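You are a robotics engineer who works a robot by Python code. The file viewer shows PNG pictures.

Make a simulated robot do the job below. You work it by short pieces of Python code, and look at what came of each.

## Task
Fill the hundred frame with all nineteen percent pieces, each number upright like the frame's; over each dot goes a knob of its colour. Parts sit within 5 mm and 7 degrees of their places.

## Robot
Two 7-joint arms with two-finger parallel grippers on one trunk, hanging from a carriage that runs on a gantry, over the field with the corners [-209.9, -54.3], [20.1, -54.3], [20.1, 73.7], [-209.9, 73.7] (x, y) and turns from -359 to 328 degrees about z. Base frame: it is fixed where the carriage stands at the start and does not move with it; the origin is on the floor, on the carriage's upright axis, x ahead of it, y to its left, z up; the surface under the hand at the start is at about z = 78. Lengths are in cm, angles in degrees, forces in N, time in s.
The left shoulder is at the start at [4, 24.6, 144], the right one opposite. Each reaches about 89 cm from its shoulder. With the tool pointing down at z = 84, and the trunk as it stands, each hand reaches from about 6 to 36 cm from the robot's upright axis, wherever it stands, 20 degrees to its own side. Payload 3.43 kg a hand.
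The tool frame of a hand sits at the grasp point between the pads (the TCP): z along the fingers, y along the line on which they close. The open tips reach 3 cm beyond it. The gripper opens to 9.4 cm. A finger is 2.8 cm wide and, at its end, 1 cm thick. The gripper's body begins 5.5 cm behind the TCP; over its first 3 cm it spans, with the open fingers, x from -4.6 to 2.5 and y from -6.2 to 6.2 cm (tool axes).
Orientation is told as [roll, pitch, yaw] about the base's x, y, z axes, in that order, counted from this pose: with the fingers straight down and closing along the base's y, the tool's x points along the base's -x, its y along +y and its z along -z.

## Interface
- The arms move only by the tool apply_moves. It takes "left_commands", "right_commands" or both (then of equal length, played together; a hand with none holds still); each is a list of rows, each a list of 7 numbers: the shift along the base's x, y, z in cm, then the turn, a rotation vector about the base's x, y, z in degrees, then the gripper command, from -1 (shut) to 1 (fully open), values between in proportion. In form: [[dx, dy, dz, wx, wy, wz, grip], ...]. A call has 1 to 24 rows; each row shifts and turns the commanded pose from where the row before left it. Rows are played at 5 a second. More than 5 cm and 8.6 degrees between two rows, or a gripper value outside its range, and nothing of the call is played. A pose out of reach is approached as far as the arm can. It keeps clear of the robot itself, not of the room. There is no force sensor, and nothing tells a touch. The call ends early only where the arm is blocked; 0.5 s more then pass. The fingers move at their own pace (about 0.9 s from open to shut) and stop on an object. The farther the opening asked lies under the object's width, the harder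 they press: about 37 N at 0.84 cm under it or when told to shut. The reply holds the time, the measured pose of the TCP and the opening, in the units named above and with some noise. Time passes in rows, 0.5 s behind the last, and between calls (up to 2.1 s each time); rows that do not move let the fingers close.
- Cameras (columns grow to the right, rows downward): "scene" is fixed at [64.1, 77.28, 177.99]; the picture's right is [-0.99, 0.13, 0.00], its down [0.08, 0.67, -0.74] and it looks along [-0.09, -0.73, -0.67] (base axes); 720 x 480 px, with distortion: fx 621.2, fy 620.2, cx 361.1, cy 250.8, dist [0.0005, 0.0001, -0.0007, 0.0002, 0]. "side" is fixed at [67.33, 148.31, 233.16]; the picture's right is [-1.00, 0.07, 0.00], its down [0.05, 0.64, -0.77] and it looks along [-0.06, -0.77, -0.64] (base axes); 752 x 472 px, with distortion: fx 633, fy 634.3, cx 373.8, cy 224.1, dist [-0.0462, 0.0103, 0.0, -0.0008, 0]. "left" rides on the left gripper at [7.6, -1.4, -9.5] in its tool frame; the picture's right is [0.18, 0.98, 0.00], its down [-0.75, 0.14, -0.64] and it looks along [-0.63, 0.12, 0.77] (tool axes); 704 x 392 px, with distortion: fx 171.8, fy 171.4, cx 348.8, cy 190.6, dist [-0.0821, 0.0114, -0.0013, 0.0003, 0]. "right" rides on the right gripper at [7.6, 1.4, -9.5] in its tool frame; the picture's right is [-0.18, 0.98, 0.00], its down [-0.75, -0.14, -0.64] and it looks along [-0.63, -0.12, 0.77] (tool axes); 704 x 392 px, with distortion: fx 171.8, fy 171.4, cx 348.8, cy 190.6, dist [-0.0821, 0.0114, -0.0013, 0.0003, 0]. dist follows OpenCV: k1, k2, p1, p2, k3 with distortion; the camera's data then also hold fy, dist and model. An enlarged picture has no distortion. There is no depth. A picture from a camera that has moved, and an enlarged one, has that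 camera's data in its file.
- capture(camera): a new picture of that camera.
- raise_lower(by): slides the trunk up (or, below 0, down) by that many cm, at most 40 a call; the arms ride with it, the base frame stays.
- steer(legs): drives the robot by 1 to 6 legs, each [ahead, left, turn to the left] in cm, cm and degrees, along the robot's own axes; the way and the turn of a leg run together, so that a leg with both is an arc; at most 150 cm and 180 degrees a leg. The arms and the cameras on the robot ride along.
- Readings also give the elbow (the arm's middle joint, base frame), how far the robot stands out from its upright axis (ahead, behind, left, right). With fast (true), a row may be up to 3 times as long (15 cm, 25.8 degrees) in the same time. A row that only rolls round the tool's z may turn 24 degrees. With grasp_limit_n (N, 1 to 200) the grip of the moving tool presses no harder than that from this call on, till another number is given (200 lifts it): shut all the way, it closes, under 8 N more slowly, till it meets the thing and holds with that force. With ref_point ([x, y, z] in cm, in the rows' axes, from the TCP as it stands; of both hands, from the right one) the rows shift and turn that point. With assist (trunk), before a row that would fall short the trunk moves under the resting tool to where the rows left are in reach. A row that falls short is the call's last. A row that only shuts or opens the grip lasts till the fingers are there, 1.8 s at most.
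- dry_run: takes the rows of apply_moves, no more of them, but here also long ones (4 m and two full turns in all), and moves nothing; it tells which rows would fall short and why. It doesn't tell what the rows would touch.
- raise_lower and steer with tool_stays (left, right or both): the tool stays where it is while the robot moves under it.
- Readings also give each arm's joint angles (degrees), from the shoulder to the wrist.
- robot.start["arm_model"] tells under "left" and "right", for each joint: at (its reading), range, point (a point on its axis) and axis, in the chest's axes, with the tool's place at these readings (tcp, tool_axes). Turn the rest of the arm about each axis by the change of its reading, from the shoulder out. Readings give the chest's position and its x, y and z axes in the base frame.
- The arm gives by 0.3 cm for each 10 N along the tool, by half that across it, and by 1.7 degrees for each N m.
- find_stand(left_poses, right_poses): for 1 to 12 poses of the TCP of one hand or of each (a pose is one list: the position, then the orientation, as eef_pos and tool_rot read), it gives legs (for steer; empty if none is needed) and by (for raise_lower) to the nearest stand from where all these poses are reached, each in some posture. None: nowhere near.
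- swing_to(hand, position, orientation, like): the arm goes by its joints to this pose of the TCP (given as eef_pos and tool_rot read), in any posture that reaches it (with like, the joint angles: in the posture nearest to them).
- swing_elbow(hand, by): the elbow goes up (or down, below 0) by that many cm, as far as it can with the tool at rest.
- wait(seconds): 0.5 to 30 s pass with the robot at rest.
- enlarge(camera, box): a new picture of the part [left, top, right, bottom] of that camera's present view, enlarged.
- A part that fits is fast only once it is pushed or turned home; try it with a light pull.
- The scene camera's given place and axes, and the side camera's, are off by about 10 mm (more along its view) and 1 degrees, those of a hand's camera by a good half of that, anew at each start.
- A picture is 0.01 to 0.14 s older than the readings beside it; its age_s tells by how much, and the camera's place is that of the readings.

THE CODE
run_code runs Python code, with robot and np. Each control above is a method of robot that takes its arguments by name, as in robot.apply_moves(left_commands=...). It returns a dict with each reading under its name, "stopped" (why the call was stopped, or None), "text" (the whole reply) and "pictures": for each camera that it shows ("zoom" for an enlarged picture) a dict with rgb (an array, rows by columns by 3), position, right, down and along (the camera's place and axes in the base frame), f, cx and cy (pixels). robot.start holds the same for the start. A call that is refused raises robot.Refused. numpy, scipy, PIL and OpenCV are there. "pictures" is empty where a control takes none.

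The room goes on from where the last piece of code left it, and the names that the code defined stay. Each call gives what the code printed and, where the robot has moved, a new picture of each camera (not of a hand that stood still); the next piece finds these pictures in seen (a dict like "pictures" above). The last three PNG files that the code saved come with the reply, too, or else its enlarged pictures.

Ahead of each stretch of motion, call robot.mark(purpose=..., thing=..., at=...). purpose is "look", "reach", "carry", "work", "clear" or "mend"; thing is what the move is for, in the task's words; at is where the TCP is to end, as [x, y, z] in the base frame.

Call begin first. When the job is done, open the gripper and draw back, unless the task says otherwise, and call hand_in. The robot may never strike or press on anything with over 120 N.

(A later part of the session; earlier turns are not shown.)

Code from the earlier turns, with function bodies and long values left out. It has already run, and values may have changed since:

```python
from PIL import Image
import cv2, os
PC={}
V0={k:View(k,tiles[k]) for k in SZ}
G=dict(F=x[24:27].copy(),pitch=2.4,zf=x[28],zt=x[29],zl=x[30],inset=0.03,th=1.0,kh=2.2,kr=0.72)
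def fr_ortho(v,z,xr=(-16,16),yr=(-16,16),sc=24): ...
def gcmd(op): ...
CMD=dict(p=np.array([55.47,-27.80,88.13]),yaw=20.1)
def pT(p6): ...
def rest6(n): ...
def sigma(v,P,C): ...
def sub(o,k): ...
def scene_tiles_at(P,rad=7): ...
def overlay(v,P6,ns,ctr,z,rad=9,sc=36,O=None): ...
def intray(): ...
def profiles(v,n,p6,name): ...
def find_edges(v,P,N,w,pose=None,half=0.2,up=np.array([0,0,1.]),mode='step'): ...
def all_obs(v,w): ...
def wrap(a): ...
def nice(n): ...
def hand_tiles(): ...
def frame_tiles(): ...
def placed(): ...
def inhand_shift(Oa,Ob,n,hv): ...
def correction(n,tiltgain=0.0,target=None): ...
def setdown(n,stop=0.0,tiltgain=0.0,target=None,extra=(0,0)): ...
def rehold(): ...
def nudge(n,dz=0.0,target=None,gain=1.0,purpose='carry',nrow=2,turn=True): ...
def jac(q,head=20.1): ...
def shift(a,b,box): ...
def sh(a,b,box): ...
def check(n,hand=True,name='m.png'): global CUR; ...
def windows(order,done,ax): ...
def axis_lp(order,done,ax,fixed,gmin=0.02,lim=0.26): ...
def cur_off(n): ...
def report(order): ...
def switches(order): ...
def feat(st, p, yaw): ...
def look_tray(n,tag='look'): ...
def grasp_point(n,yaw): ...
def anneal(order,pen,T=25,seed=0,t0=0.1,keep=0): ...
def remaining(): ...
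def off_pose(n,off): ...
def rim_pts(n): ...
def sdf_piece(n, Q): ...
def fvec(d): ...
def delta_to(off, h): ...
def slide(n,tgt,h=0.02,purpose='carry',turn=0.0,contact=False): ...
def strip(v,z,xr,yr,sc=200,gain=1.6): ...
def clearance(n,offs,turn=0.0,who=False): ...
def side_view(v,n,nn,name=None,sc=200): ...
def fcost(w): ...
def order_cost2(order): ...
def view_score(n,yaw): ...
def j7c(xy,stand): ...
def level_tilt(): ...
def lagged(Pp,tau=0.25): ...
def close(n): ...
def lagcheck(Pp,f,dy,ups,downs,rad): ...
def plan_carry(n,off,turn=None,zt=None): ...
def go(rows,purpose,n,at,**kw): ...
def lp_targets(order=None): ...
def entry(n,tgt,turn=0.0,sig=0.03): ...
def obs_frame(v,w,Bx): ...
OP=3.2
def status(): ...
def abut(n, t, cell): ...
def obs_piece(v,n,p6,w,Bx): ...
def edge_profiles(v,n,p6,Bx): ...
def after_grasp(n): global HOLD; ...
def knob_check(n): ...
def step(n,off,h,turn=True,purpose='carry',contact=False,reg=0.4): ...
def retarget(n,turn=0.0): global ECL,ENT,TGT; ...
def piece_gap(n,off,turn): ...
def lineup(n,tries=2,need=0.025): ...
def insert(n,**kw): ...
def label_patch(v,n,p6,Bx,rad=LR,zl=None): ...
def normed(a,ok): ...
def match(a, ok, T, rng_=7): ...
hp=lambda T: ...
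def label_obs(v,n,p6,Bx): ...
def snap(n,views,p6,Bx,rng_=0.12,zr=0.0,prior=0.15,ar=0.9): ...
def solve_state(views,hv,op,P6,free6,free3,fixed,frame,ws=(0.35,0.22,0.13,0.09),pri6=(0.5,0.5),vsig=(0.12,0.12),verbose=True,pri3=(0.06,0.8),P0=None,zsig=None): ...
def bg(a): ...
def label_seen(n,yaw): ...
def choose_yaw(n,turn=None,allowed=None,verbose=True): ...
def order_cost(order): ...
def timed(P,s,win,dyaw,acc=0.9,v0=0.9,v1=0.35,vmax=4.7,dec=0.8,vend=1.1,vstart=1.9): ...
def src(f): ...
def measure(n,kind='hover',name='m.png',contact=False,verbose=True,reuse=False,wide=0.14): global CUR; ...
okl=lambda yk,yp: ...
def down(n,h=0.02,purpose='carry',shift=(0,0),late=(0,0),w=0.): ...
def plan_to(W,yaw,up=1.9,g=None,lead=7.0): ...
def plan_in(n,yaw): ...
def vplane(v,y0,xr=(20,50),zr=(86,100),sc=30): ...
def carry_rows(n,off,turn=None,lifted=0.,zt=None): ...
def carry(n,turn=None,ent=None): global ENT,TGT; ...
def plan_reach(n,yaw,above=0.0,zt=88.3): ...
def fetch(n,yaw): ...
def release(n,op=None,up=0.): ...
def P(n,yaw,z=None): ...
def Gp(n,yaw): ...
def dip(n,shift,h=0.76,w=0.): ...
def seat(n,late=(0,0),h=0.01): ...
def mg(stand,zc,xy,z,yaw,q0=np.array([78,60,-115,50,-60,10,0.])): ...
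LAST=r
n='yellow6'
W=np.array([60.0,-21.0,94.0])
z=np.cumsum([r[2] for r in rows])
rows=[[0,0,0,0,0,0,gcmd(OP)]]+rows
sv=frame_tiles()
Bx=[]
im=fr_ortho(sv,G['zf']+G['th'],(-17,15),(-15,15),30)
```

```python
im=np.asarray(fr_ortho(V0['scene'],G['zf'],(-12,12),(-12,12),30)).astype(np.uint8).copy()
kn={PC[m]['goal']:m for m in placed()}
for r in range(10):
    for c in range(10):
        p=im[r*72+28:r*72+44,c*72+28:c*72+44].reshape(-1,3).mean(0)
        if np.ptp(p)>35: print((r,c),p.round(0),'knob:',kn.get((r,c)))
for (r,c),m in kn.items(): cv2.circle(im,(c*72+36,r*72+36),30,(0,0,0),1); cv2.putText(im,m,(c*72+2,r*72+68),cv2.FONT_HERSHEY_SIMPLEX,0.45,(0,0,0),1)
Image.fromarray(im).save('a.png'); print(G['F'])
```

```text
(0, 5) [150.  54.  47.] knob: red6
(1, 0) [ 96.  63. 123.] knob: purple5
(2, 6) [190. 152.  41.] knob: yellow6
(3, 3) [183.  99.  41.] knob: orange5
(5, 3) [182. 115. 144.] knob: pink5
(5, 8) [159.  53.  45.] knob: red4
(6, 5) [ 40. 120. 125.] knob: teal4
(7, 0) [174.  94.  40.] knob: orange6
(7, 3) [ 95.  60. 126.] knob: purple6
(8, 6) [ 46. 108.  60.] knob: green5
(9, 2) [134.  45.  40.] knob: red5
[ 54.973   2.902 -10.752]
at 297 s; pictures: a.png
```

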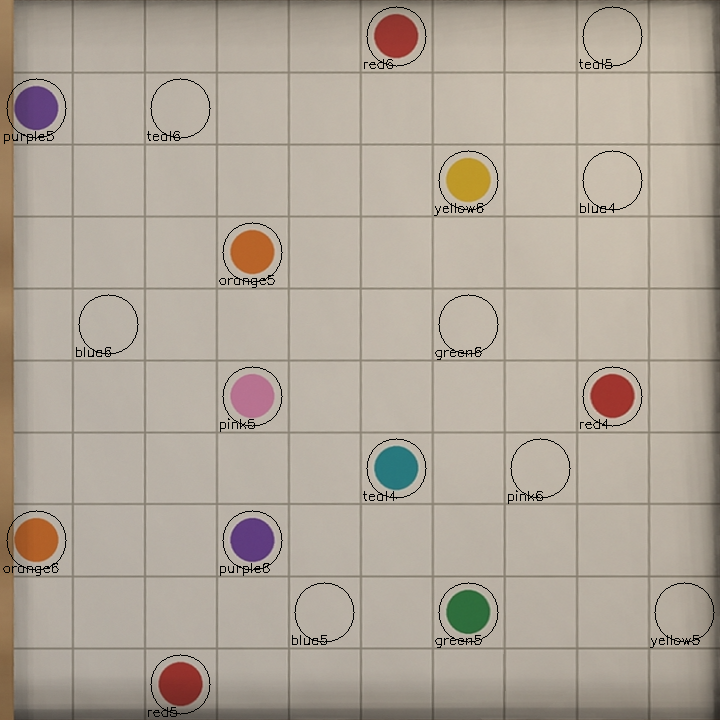

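Request:
hand_in()

```text
Handed in.
```

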